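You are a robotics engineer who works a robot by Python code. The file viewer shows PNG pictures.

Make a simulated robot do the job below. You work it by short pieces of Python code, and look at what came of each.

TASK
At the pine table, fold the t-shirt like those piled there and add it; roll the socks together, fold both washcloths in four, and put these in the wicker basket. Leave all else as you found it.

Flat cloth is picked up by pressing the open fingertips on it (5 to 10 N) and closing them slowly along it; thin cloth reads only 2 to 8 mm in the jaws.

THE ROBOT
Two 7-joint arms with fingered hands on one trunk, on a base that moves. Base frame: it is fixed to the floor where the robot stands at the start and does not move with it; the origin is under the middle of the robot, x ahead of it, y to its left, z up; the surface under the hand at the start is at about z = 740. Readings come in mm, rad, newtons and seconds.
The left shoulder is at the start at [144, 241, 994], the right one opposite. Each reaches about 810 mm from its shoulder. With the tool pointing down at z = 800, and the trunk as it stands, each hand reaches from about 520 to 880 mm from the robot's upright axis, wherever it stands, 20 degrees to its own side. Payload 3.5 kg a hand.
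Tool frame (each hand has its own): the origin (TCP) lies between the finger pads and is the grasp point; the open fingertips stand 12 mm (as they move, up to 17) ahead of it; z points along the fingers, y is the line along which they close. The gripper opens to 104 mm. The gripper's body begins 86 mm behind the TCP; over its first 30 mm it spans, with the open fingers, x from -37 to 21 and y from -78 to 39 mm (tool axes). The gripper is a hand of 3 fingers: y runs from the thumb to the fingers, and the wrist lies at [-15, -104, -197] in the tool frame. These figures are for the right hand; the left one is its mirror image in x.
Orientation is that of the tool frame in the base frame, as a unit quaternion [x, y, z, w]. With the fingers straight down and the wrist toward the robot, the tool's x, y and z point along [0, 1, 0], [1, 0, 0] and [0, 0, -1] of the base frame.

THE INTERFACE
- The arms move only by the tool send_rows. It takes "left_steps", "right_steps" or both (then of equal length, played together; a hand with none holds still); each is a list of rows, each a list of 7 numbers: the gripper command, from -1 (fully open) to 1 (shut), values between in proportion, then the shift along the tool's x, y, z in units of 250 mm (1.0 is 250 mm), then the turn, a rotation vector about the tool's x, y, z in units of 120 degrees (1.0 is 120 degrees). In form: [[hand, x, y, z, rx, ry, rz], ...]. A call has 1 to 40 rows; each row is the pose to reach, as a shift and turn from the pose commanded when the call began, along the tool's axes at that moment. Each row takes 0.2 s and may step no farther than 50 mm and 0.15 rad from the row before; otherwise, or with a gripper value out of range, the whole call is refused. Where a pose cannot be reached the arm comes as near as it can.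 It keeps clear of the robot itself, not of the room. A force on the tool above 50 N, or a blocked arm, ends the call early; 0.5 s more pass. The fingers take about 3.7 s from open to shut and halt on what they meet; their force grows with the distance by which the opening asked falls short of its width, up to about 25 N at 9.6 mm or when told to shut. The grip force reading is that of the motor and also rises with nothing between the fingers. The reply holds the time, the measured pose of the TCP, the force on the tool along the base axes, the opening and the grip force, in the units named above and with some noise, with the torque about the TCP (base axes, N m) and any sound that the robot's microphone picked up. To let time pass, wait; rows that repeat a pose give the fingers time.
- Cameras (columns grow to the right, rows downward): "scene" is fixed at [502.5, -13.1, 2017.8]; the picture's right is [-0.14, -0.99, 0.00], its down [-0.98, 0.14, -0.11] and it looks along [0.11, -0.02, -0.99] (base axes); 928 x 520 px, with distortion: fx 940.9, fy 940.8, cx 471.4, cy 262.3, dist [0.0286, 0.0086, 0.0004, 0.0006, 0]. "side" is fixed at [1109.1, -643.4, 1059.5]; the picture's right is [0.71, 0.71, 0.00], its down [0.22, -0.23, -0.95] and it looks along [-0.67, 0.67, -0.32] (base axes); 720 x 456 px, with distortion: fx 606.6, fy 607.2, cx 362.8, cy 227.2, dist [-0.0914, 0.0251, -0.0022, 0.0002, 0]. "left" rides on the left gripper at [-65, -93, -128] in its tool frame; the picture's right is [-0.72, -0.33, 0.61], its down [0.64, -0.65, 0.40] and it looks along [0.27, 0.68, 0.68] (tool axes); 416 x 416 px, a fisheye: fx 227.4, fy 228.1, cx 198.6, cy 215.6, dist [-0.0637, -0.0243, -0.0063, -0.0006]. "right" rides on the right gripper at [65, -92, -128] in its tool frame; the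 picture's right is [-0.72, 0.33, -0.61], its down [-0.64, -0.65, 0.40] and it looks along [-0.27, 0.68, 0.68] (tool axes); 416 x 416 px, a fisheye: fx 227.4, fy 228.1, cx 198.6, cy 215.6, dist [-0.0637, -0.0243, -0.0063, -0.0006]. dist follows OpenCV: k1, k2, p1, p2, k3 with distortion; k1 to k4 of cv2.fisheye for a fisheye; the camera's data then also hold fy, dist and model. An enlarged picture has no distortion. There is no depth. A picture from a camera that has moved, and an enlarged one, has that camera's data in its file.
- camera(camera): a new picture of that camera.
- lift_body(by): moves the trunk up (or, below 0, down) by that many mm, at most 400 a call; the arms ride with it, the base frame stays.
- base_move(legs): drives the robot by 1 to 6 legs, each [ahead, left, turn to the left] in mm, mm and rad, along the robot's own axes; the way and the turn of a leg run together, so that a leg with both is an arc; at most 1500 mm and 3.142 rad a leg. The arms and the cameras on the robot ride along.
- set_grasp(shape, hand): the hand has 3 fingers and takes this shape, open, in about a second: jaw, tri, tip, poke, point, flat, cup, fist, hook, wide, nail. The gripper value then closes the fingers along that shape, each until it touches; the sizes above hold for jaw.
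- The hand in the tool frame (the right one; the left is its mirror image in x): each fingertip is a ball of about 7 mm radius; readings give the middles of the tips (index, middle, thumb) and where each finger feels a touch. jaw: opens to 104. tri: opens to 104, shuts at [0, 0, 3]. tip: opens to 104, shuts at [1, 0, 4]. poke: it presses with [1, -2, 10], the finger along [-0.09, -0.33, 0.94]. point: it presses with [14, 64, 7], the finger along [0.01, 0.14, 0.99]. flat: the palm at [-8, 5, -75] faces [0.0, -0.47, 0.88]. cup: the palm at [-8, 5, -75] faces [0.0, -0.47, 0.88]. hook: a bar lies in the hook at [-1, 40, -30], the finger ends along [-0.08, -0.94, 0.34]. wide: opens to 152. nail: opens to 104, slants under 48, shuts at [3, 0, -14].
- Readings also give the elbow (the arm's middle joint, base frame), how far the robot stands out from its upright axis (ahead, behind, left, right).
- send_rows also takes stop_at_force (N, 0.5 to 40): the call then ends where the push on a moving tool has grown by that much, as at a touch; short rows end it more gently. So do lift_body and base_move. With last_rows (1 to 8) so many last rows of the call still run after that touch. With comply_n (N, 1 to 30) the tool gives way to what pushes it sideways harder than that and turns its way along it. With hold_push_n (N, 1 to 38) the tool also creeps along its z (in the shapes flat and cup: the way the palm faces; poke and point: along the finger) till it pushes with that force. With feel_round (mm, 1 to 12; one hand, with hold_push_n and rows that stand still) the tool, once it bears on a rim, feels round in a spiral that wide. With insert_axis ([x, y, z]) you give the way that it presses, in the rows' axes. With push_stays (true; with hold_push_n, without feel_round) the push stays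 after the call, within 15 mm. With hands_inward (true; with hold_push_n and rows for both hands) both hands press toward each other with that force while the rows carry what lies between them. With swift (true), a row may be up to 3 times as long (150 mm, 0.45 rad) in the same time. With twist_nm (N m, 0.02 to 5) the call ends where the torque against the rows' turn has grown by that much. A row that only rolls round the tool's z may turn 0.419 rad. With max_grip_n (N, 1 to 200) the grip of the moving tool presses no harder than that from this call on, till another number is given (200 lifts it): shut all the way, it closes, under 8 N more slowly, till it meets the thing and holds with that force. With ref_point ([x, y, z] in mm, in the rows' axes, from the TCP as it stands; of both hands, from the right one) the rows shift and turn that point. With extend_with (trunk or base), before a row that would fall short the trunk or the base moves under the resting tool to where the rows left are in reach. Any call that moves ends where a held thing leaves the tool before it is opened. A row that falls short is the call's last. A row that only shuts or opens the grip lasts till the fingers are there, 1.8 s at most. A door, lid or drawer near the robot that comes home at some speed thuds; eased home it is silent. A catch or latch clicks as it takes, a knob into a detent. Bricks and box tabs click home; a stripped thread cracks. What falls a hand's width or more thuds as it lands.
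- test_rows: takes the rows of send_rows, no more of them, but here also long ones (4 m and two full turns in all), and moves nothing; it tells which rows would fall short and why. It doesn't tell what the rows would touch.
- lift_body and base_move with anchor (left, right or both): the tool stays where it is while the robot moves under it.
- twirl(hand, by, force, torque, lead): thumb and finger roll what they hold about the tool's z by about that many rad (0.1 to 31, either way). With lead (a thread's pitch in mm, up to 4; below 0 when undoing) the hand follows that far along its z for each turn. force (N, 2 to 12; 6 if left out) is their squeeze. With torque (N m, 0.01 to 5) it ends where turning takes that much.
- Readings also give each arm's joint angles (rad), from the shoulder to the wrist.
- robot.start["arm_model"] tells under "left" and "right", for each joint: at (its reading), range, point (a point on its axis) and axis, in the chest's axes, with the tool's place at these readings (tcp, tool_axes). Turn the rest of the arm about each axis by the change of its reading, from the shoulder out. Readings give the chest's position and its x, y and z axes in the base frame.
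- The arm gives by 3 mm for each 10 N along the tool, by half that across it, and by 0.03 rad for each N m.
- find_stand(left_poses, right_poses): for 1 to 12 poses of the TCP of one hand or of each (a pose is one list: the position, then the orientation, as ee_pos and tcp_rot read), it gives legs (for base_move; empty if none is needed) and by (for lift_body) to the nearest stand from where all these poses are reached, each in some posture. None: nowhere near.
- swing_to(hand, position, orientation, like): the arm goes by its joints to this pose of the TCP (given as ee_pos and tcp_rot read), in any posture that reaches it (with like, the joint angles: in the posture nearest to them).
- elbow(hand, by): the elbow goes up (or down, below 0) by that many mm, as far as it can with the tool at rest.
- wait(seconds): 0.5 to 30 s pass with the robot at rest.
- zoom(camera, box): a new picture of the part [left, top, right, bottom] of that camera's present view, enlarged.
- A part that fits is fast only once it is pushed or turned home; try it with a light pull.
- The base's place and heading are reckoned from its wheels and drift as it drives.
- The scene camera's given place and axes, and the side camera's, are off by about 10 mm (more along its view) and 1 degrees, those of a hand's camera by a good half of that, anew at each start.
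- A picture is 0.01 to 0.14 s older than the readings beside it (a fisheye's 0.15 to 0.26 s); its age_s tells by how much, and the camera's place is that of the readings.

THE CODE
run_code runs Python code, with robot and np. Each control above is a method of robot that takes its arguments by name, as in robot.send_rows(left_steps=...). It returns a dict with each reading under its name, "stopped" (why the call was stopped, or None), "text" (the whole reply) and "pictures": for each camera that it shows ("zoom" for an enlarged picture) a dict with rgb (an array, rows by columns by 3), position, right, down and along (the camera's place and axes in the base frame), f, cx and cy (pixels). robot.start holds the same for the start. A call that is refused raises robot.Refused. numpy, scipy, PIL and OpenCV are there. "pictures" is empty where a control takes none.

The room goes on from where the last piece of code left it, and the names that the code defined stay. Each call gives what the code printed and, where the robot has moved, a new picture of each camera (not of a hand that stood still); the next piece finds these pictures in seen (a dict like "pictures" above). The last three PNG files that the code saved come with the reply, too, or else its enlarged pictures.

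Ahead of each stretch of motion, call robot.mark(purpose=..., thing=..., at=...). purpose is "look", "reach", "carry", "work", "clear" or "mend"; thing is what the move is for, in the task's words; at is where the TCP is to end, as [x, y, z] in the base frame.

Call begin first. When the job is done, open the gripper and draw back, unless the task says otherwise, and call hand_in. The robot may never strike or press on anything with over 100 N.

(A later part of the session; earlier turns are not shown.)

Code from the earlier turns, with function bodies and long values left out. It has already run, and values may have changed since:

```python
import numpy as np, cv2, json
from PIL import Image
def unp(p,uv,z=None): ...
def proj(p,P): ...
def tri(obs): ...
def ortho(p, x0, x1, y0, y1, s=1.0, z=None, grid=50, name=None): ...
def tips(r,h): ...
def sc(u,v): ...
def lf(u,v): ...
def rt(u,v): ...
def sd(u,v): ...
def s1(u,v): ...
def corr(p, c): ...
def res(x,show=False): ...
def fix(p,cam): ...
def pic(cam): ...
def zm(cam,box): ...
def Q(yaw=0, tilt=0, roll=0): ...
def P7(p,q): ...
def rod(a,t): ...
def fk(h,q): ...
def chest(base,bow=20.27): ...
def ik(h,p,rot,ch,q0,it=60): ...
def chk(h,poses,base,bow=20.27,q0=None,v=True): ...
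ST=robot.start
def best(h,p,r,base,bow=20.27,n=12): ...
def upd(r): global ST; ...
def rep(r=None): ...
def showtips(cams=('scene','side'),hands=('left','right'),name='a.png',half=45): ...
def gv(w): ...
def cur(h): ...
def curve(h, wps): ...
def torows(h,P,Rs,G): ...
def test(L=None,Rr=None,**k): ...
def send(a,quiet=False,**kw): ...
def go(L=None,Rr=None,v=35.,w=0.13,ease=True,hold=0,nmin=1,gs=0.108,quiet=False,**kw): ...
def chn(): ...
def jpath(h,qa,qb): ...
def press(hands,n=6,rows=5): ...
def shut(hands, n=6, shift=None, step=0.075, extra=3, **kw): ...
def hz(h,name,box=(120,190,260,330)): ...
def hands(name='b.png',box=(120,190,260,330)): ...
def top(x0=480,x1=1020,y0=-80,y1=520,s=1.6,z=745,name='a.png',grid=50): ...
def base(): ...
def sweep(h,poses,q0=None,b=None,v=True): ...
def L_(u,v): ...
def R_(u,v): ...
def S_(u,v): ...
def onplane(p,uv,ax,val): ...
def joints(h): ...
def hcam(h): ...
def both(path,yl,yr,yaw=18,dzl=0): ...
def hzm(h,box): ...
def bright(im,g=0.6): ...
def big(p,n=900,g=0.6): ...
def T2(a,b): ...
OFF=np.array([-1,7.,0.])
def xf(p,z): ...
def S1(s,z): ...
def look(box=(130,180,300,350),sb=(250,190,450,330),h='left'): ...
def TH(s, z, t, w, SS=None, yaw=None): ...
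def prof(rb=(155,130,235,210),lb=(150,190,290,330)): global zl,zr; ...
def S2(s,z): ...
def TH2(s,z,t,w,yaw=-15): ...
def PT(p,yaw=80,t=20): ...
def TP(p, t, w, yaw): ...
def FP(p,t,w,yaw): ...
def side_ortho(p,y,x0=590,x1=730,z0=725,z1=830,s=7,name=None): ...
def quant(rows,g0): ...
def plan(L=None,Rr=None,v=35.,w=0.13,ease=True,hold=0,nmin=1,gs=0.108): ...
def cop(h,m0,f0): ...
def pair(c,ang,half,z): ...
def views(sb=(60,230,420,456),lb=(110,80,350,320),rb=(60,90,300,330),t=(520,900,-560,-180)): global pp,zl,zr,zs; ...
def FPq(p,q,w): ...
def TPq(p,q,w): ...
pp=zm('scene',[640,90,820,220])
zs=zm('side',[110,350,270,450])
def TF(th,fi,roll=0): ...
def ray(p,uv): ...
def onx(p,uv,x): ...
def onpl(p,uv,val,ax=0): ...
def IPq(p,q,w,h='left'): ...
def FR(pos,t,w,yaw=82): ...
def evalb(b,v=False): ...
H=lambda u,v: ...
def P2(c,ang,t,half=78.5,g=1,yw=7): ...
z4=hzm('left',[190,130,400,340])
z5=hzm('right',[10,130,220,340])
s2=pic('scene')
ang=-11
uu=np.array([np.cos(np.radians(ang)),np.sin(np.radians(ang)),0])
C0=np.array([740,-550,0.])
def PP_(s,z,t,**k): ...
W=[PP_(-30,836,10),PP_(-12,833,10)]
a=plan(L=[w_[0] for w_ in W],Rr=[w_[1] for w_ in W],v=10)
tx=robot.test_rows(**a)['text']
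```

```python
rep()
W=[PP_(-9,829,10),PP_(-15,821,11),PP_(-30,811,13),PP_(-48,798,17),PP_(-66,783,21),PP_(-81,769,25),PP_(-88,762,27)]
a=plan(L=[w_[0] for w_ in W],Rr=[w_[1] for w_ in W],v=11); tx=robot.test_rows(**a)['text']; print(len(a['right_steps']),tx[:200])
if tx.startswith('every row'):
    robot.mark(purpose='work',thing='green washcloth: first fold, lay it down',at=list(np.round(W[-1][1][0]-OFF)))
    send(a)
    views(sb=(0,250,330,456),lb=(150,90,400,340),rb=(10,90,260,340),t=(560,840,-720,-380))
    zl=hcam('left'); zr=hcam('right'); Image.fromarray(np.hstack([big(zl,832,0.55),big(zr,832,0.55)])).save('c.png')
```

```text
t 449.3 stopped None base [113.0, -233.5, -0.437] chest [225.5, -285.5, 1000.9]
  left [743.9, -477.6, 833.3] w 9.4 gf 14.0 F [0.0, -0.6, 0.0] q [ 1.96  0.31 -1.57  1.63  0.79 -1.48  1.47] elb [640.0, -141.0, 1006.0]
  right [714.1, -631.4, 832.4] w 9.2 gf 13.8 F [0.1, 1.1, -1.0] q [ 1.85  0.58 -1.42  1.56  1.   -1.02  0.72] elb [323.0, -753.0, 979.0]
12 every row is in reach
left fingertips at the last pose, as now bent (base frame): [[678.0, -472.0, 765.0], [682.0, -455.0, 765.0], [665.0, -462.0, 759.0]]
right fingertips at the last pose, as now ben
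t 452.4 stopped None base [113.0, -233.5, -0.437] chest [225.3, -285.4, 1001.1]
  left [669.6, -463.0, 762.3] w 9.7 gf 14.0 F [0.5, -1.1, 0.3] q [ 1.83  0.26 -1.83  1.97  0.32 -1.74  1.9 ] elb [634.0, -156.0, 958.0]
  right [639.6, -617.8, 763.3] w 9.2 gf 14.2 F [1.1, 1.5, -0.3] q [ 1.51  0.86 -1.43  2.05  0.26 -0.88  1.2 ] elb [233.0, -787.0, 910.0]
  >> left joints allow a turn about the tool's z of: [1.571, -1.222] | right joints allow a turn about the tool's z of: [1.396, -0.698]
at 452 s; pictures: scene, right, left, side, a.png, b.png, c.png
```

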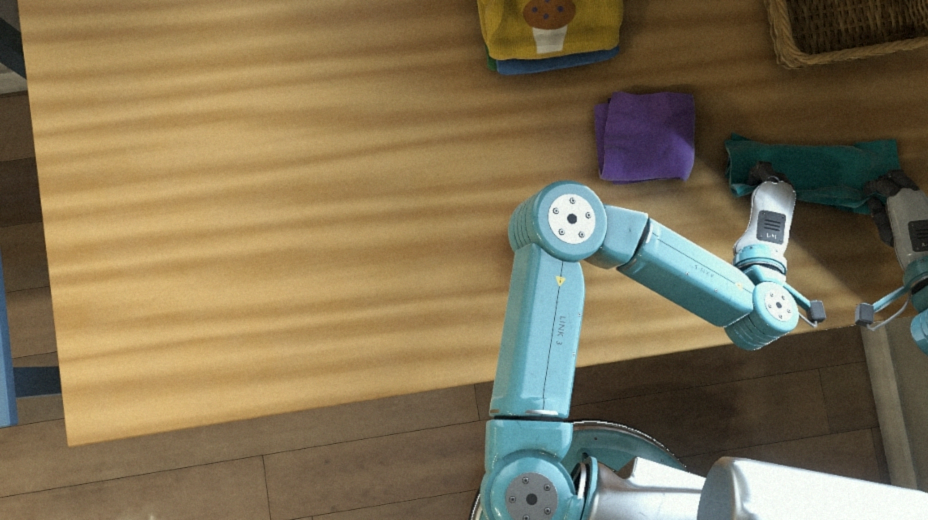

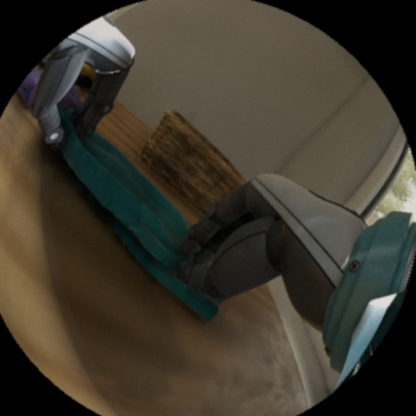

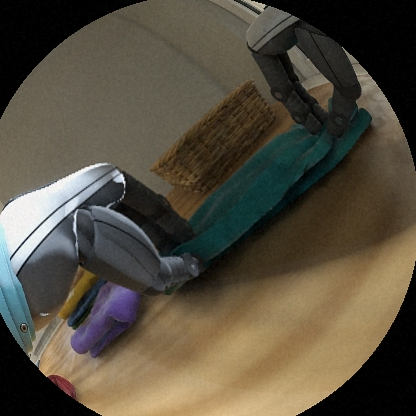

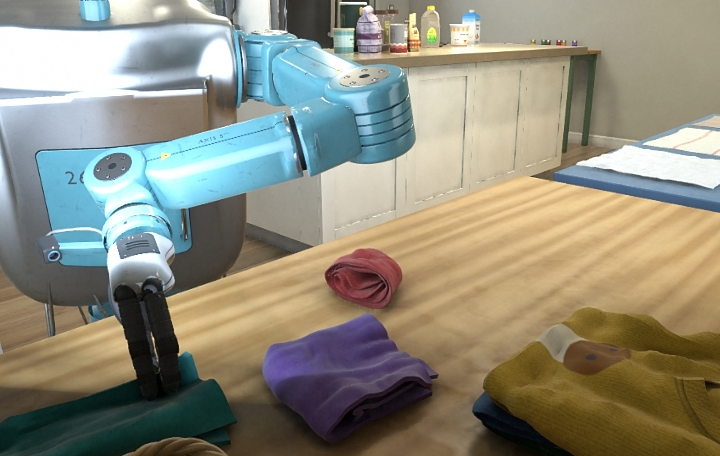

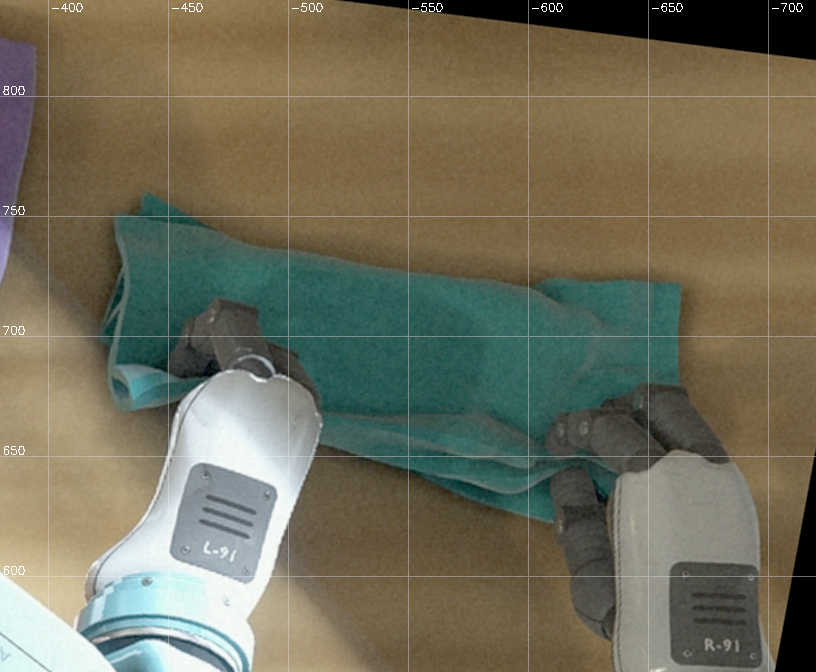

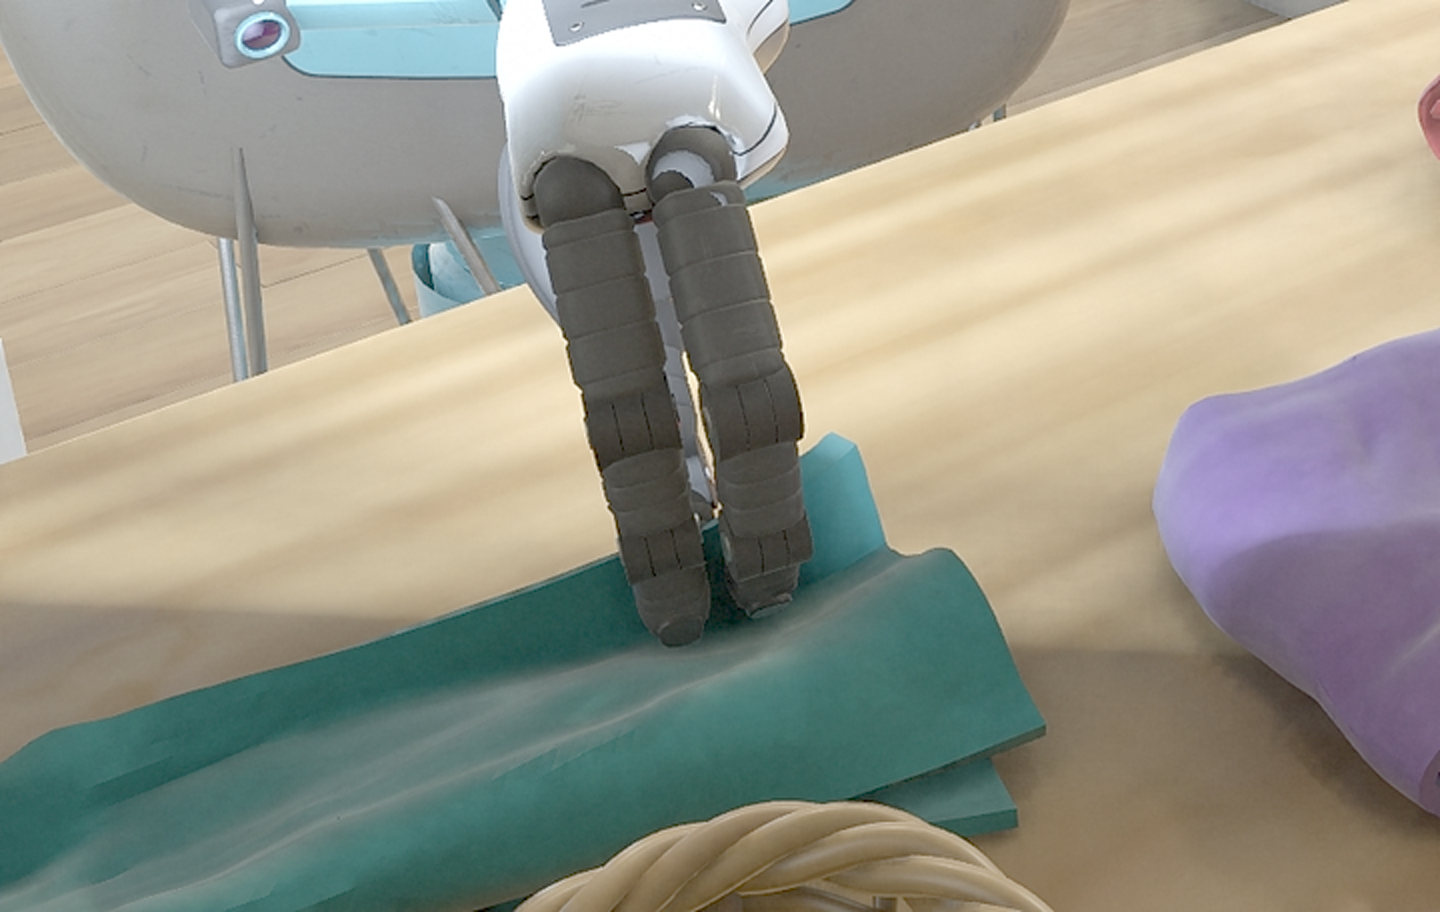

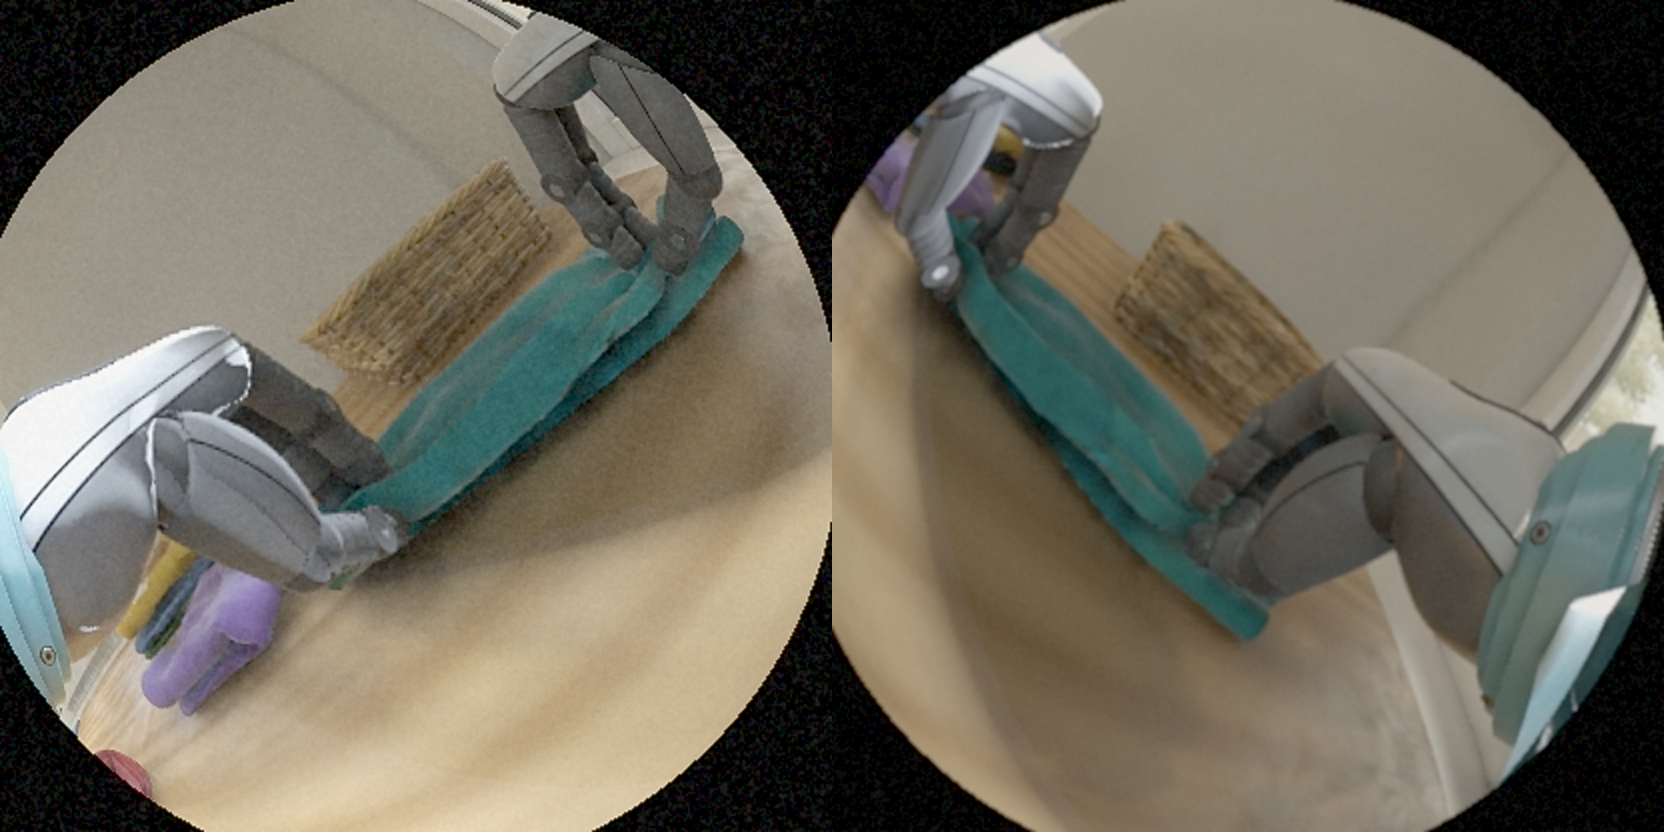

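```python
za=zm('scene',[715,120,815,210]); zb=zm('scene',[828,125,928,225])
ortho(za,640,780,-520,-400,6,750,20,'a.png'); A=np.array(Image.open('a.png')); ortho(zb,600,740,-700,-560,6,750,20,'a.png'); B_=np.array(Image.open('a.png'))
Image.fromarray(bright(np.hstack([A,B_]),0.45)).save('a.png')
z4=hzm('left',[260,85,390,215]); z5=hzm('right',[30,85,160,215]); Image.fromarray(np.hstack([big(z4,832,0.45),big(z5,832,0.45)])).save('c.png')
z6=hzm('left',[140,220,240,320]); z7=hzm('right',[140,230,250,340]); Image.fromarray(np.hstack([big(z6,832,0.45),big(z7,832,0.45)])).save('b.png')
print(tips(ST,'left')+OFF,tips(ST,'right')+OFF)
```

```text
[[ 678.262 -466.125  763.788]
 [ 682.168 -449.2    763.876]
 [ 663.689 -456.371  759.32 ]] [[ 650.848 -604.608  764.748]
 [ 649.252 -622.24   764.931]
 [ 632.177 -611.179  759.302]]
at 452 s; pictures: a.png, c.png, b.png
```

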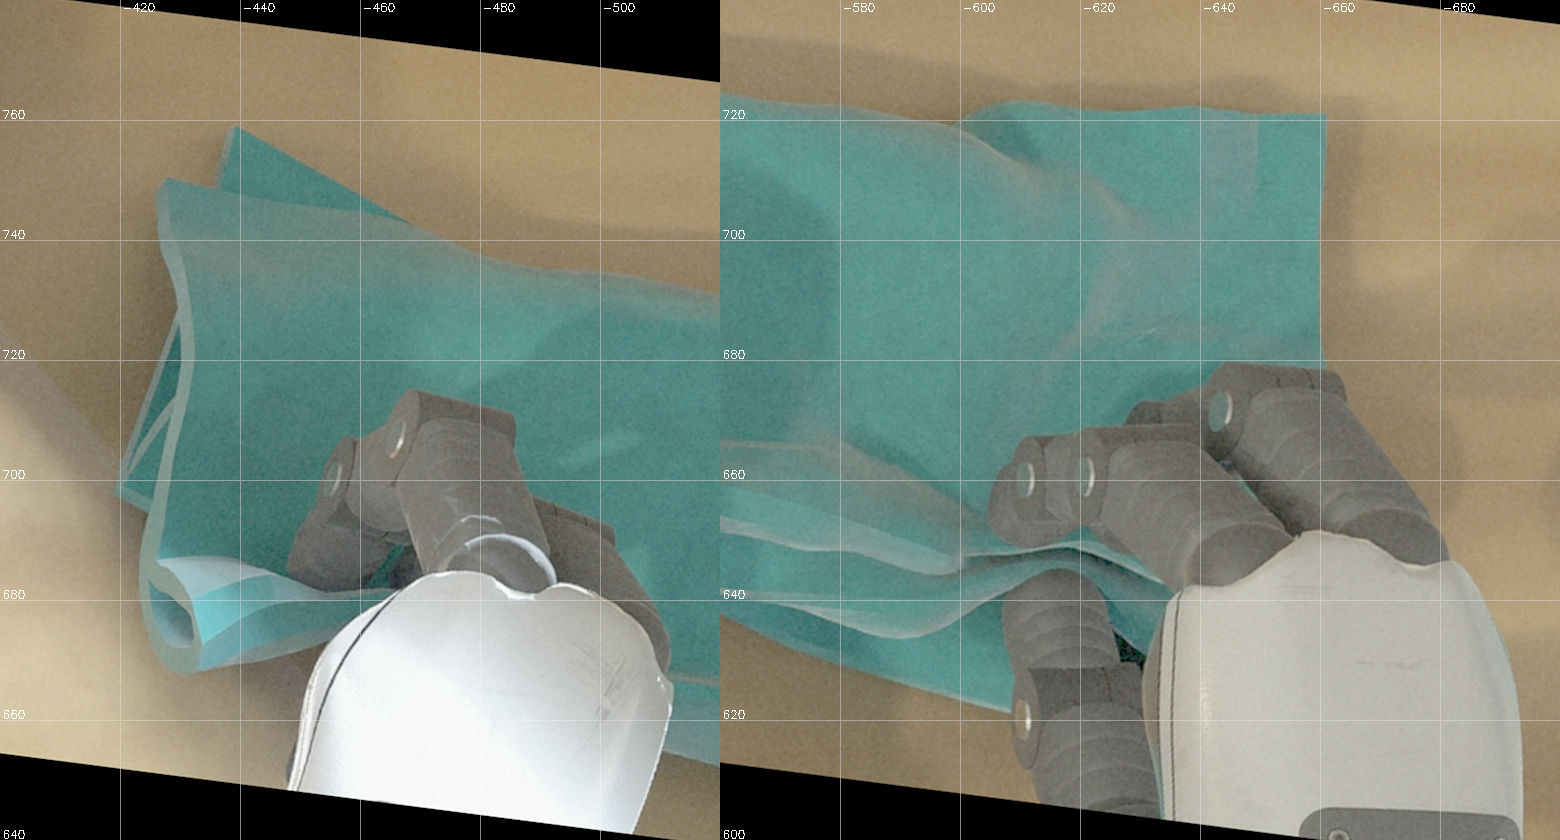

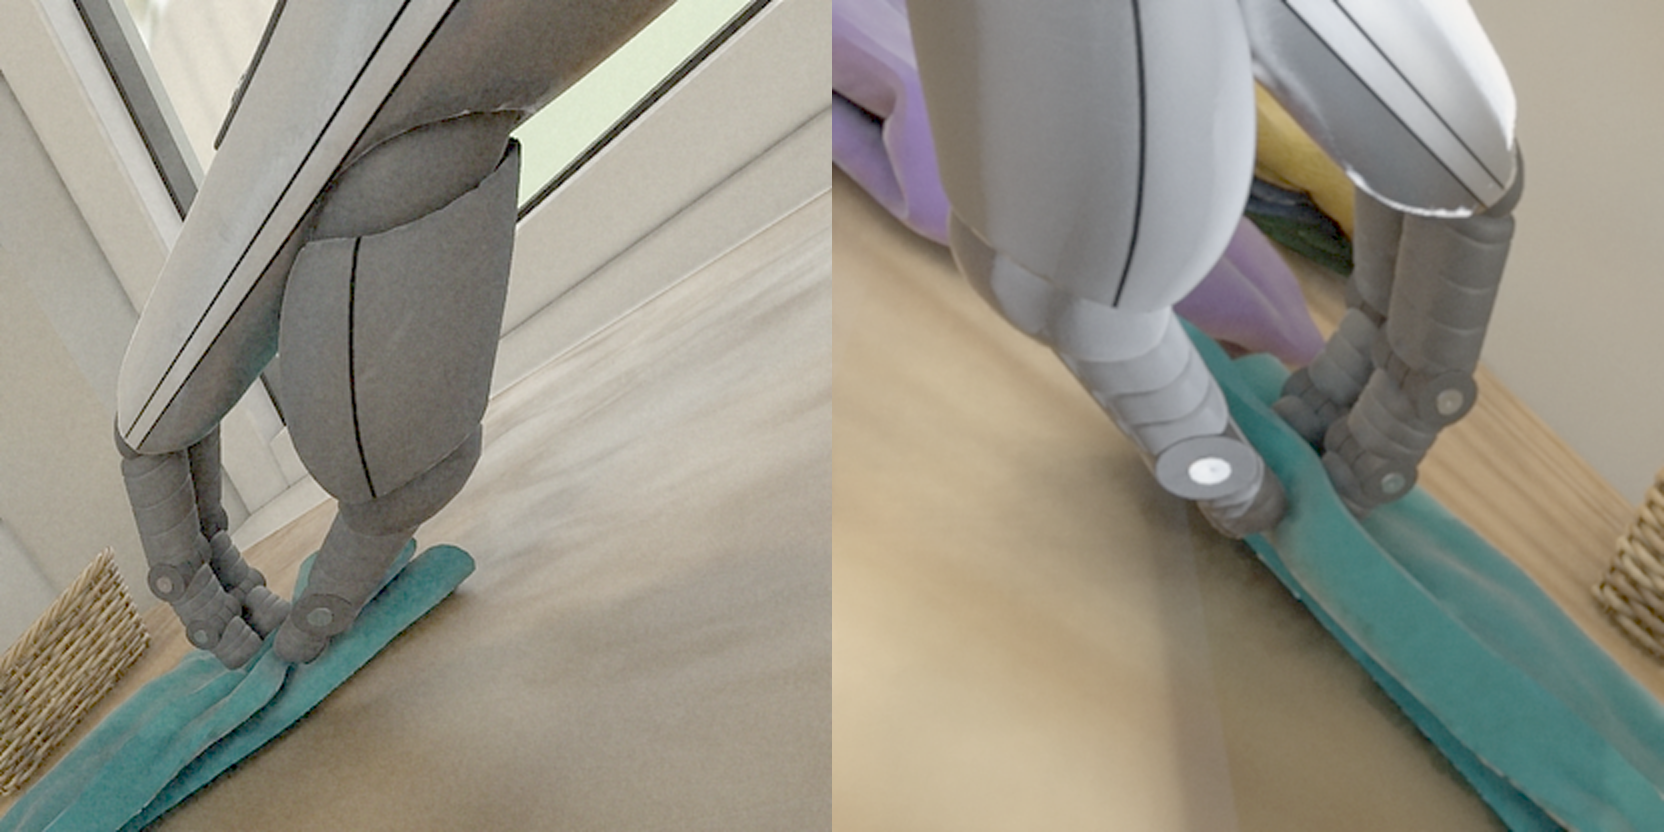

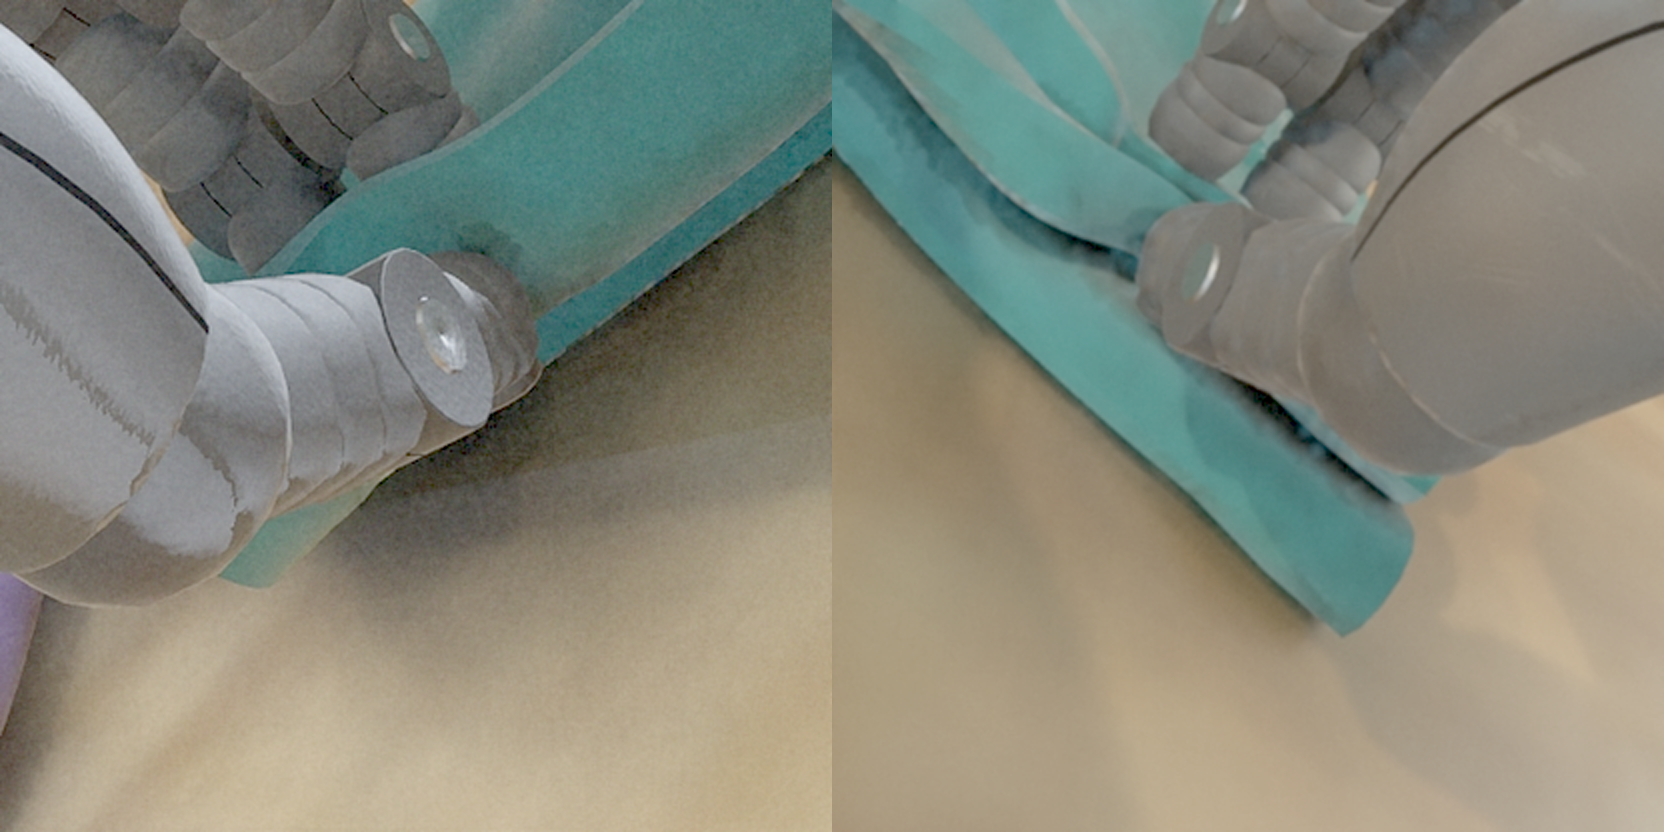

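```python
def PA(s,z,t,an,**k): return P2(C0+uu*s+[0,0,z],an,t,**k)
W=[PA(-92,778,24,-11.5),PA(-108,784,21,-13),PA(-124,778,19,-15),PA(-130,768,18,-15.5)]
a=plan(L=[w_[0] for w_ in W],Rr=[w_[1] for w_ in W],v=9); tx=robot.test_rows(**a)['text']; print(len(a['right_steps']),tx[:200])
def gview():
    global pp
    pp=zm('scene',[700,100,928,270]); ortho(pp,550,790,-700,-380,4,748,20,'a.png'); Image.fromarray(bright(np.array(Image.open('a.png')),0.45)).save('a.png')
    z_=zm('side',[0,290,260,456]); Image.fromarray(cv2.resize(bright(z_['rgb'],0.42),None,fx=1.6,fy=1.6,interpolation=cv2.INTER_CUBIC)).save('b.png')
    global zl,zr
    zl=hcam('left'); zr=hcam('right'); Image.fromarray(np.hstack([big(zl,832,0.5),big(zr,832,0.5)])).save('c.png')
if tx.startswith('every row'):
    robot.mark(purpose='work',thing='green washcloth: first fold, draw it flat',at=list(np.round(W[-1][1][0]-OFF)))
    send(a); gview()
```

```text
10 every row is in reach
left fingertips at the last pose, as now bent (base frame): [[644.0, -467.0, 768.0], [648.0, -450.0, 768.0], [630.0, -455.0, 766.0]]
right fingertips at the last pose, as now ben
t 454.8 stopped None base [113.0, -233.5, -0.437] chest [225.6, -285.6, 1000.6]
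  left [634.2, -456.6, 768.1] w 9.7 gf 13.7 F [0.3, -0.8, 0.0] q [ 1.84  0.3  -1.74  2.07  0.48 -1.71  1.84] elb [638.0, -145.0, 965.0]
  right [592.5, -607.6, 767.6] w 9.0 gf 13.4 F [0.2, 1.2, -0.9] q [ 1.57  0.9  -1.44  2.21  0.43 -1.12  1.22] elb [228.0, -793.0, 925.0]
  >> left joints allow a turn about the tool's z of: [1.396, -1.222] | right joints allow a turn about the tool's z of: [1.92, -0.873]
at 455 s; pictures: scene, right, left, side, a.png, b.png, c.png
```

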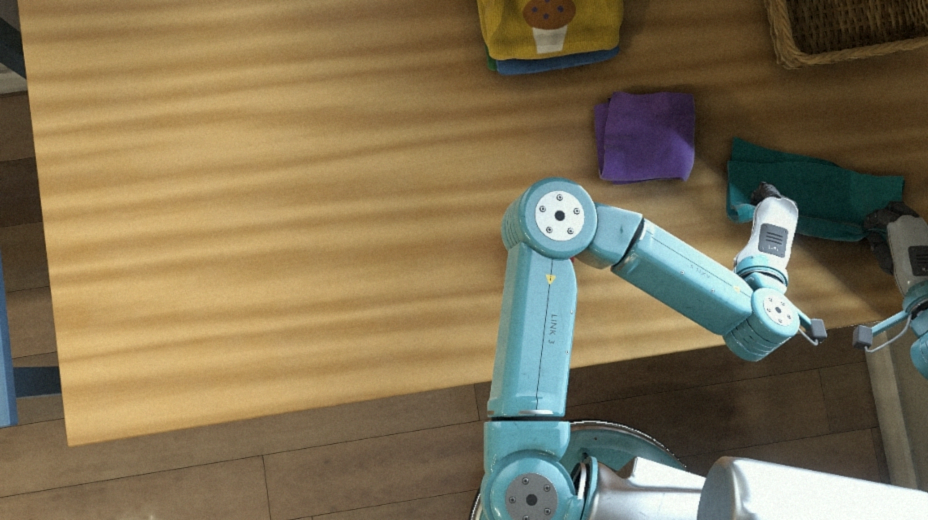

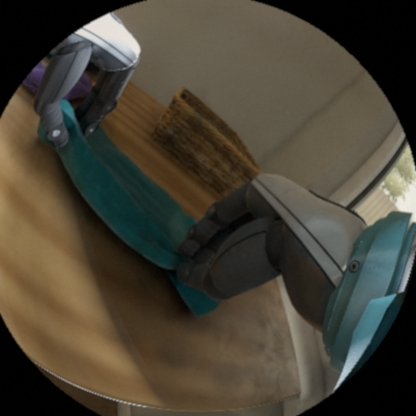

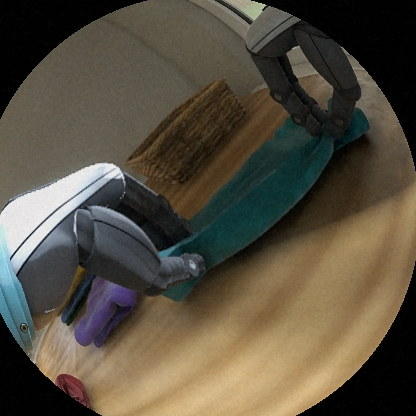

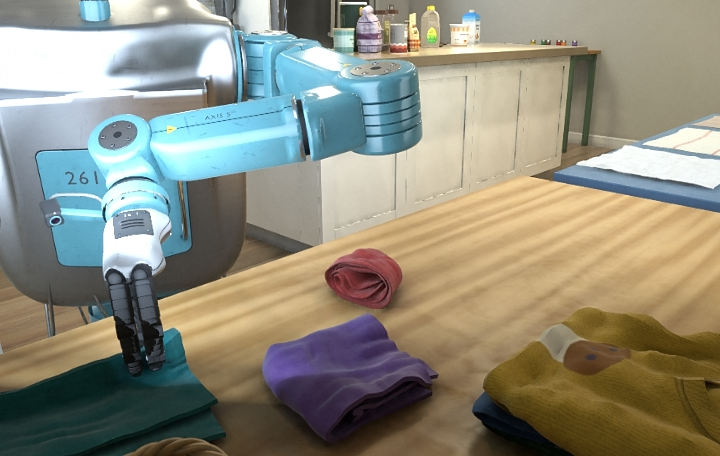

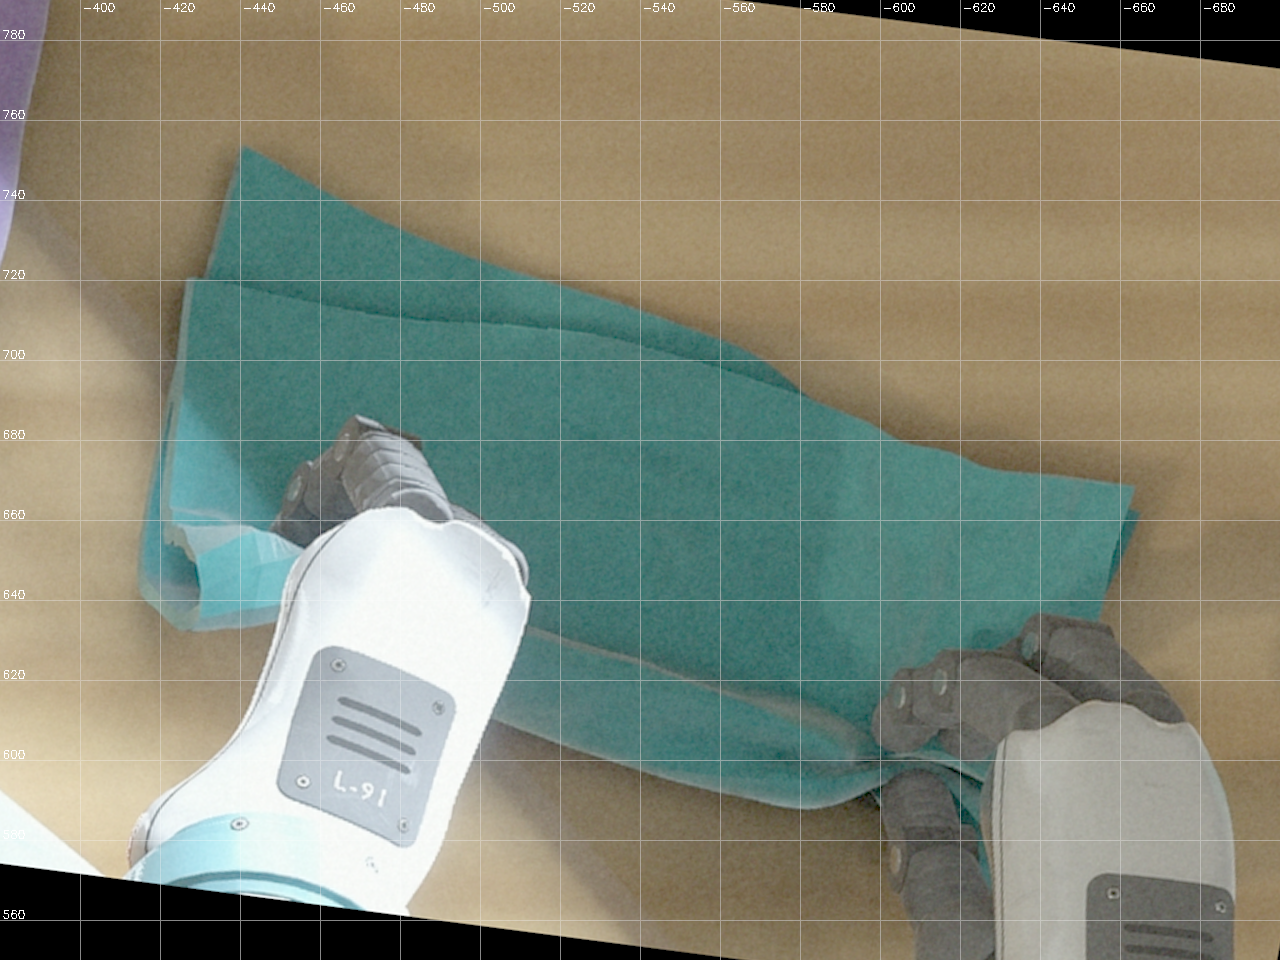

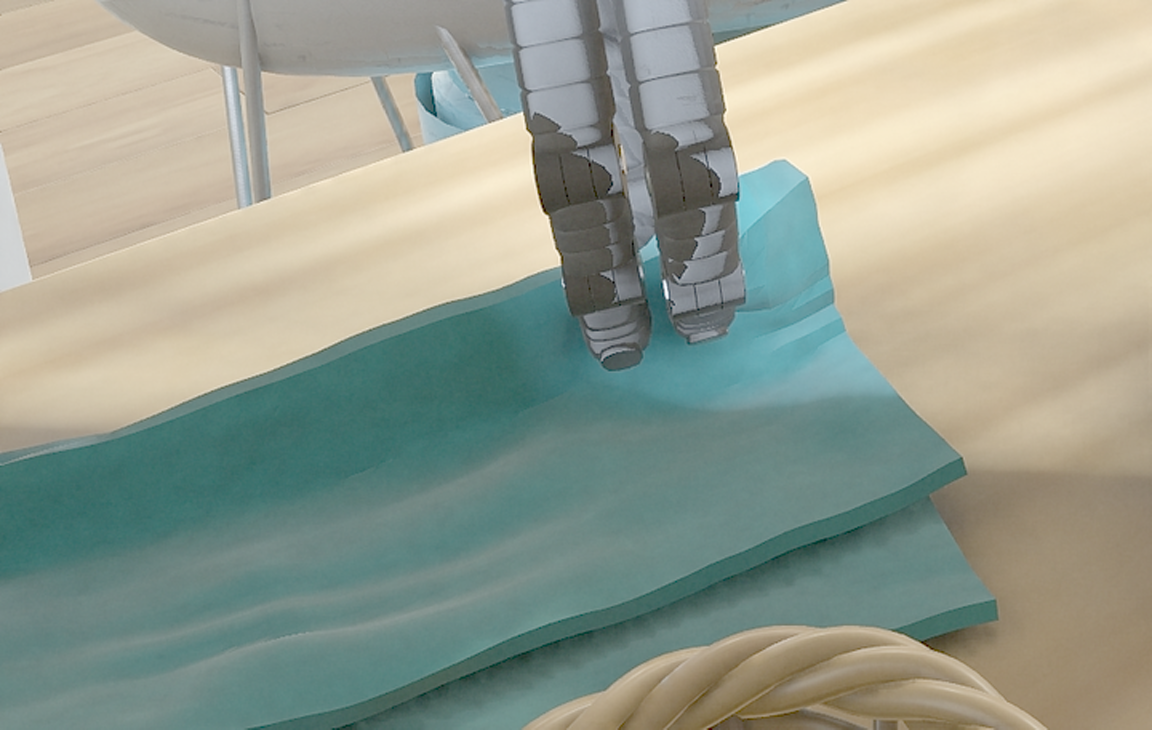

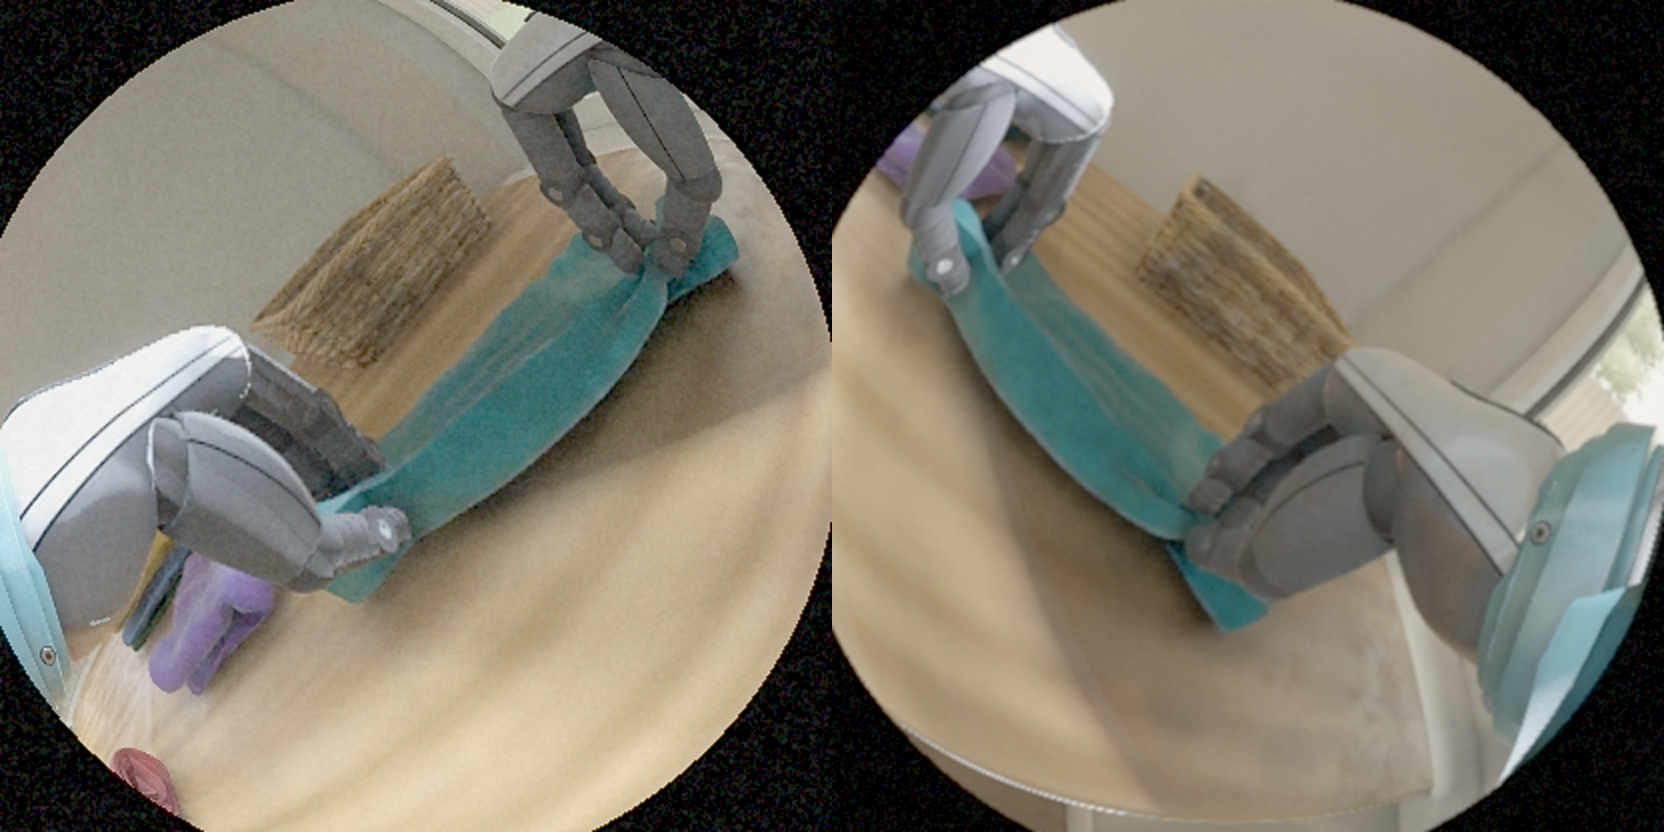

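```python
z4=hzm('left',[275,85,385,195]); z5=hzm('right',[130,230,240,340]); Image.fromarray(np.hstack([big(z4,832,0.42),big(z5,832,0.42)])).save('c.png')
print('right belly corner',unp(zl,(735/2,275/2),743).round(),unp(zr,((1225-832)/2,630/2),743).round(),'belly near thumb',unp(zr,((1168-832)/2,545/2),743).round(),unp(zl,(668/2,303/2),743).round())
print('left belly corner',unp(zl,(360/2,602/2),743).round())
print('mid belly',unp(zl,np.array([(415,540),(500,485),(600,400),(650,330)])/2,746).round())
print(tips(ST,'left')+OFF,tips(ST,'right')+OFF)
zb=zm('scene',[838,165,928,255]); ortho(zb,560,690,-690,-560,7,750,20,'a.png'); Image.fromarray(bright(np.array(Image.open('a.png')),0.42)).save('a.png')
```

```text
right belly corner [[ 561. -616.  743.]] [[ 565. -631.  743.]] belly near thumb [[ 594. -597.  743.]] [[ 593. -593.  743.]]
left belly corner [[ 643. -413.  743.]]
mid belly [[ 637. -451.  746.]
 [ 616. -488.  746.]
 [ 597. -534.  746.]
 [ 593. -572.  746.]]
[[ 642.105 -460.496  767.825]
 [ 646.724 -442.47   769.568]
 [ 627.907 -449.452  765.843]] [[ 604.28  -595.396  767.397]
 [ 601.338 -612.855  767.496]
 [ 584.569 -600.378  764.552]]
at 455 s; pictures: c.png, a.png
```

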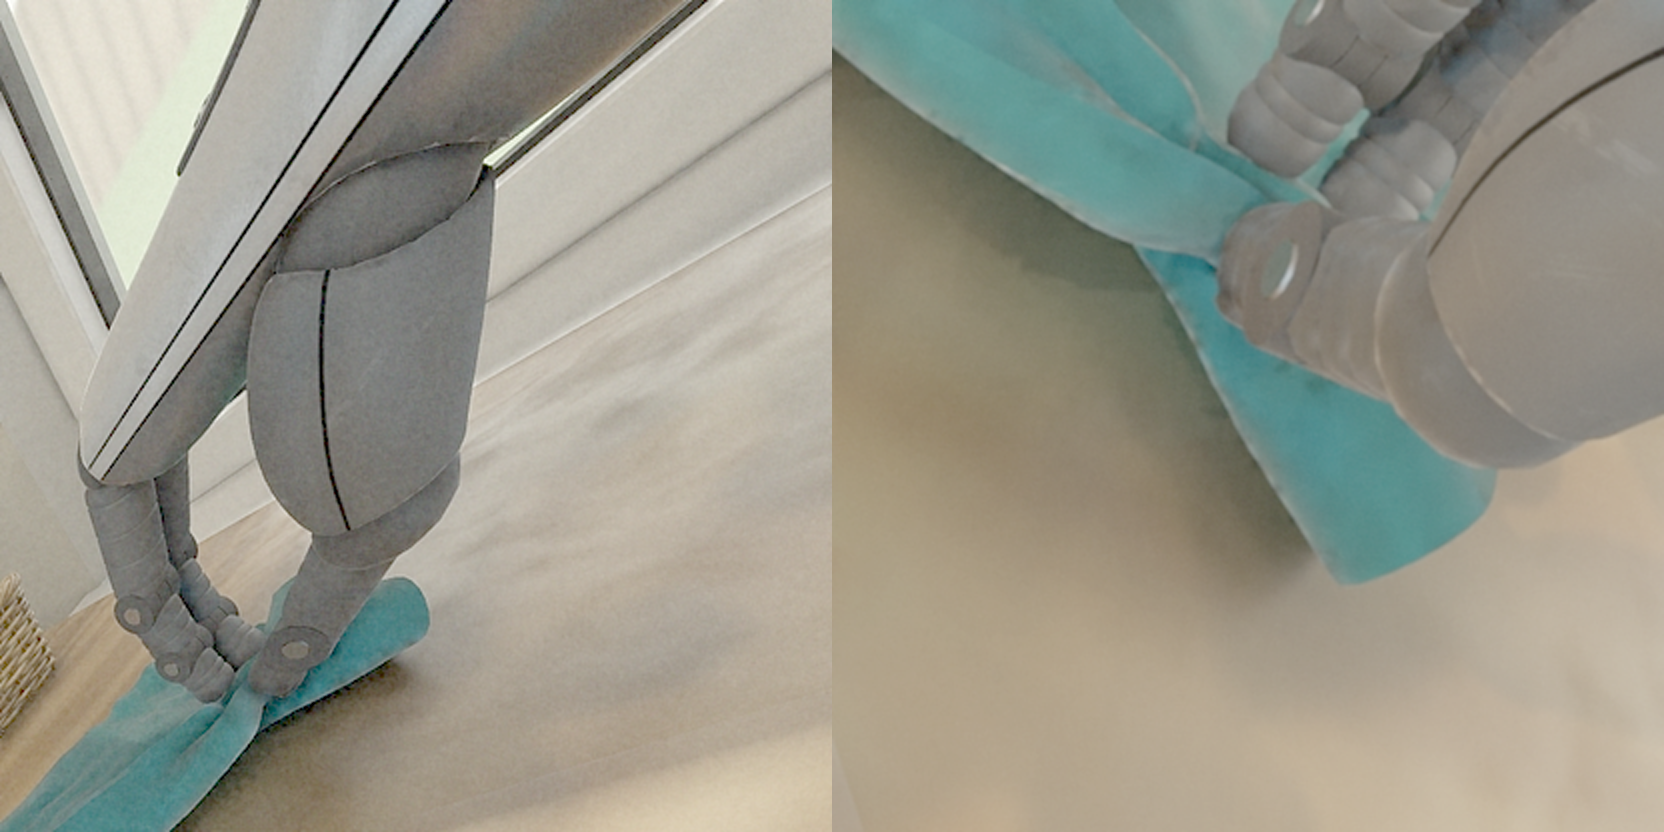

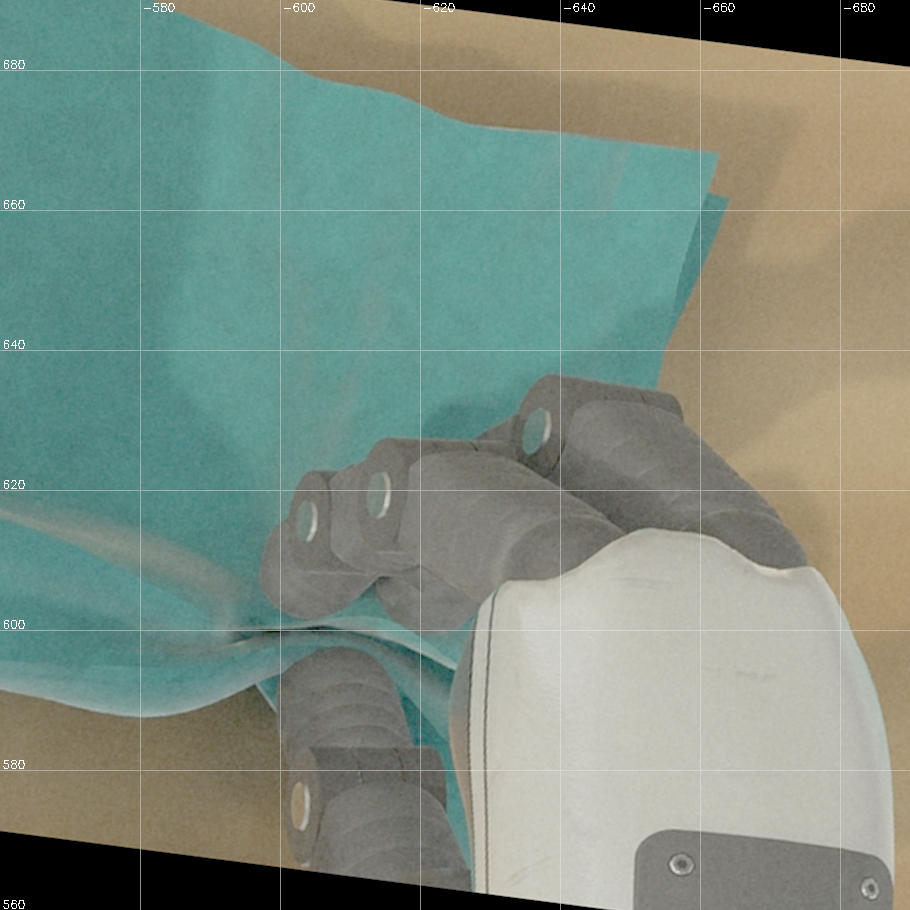

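```python
pl,ql=cur('left'); pr,qr=cur('right'); an=-15.5; ul=np.array([np.cos(np.radians(an)),np.sin(np.radians(an)),0])
robot.mark(purpose='clear',thing='green washcloth: set the first fold down and let go',at=[575,-602,770])
go(L=[(pl+ul*12+[0,0,-7],Q(an-7,17),1)],Rr=[(pr+[0,0,-2],Q(an+7,17),1)],v=6,quiet=True)
fl=(tips(ST,'left')+OFF)[:2].mean(0); fr=(tips(ST,'right')+OFF)[:2].mean(0)
def FH(h,pos,t,w,yaw,roll=0):
    qq=Q(yaw,t,roll); return (np.array(pos,float)-qq.apply([2.5 if h=='left' else -2.5,w/2+7.5,3.5]),qq,gv(w))
go(L=[FH('left',fl,12,22,an-7),FH('left',fl+[0,0,1],5,46,an-7)],Rr=[FH('right',fr,12,22,an+7),FH('right',fr+[0,0,1],4,46,an+7)],v=6,w=0.06,gs=0.11,hold=1)
print(tips(ST,'left')+OFF,tips(ST,'right')+OFF); gview()
```

```text
t 458.5 stopped None base [113.0, -233.5, -0.437] chest [225.3, -285.4, 1001.2]
  left [627.3, -450.8, 763.2] w 45.1 gf 0.0 F [0.5, -0.4, 0.1] q [ 1.85  0.33 -1.64  1.99  0.75 -1.62  1.72] elb [640.0, -137.0, 969.0]
  right [574.1, -604.7, 766.7] w 44.7 gf 0.0 F [0.2, 0.3, -1.2] q [ 1.68  0.85 -1.42  2.14  0.8  -1.24  1.07] elb [247.0, -791.0, 945.0]
  >> left joints allow a turn about the tool's z of: [4.014, -1.571] | right joints allow a turn about the tool's z of: [2.094, -3.665]
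[[ 651.534 -460.984  761.999]
 [ 660.076 -445.585  760.905]
 [ 598.162 -431.057  759.12 ]] [[ 603.585 -596.1    764.536]
 [ 601.66  -612.595  764.585]
 [ 542.401 -593.268  761.6  ]]
at 459 s; pictures: scene, right, left, side, a.png, b.png, c.png
```

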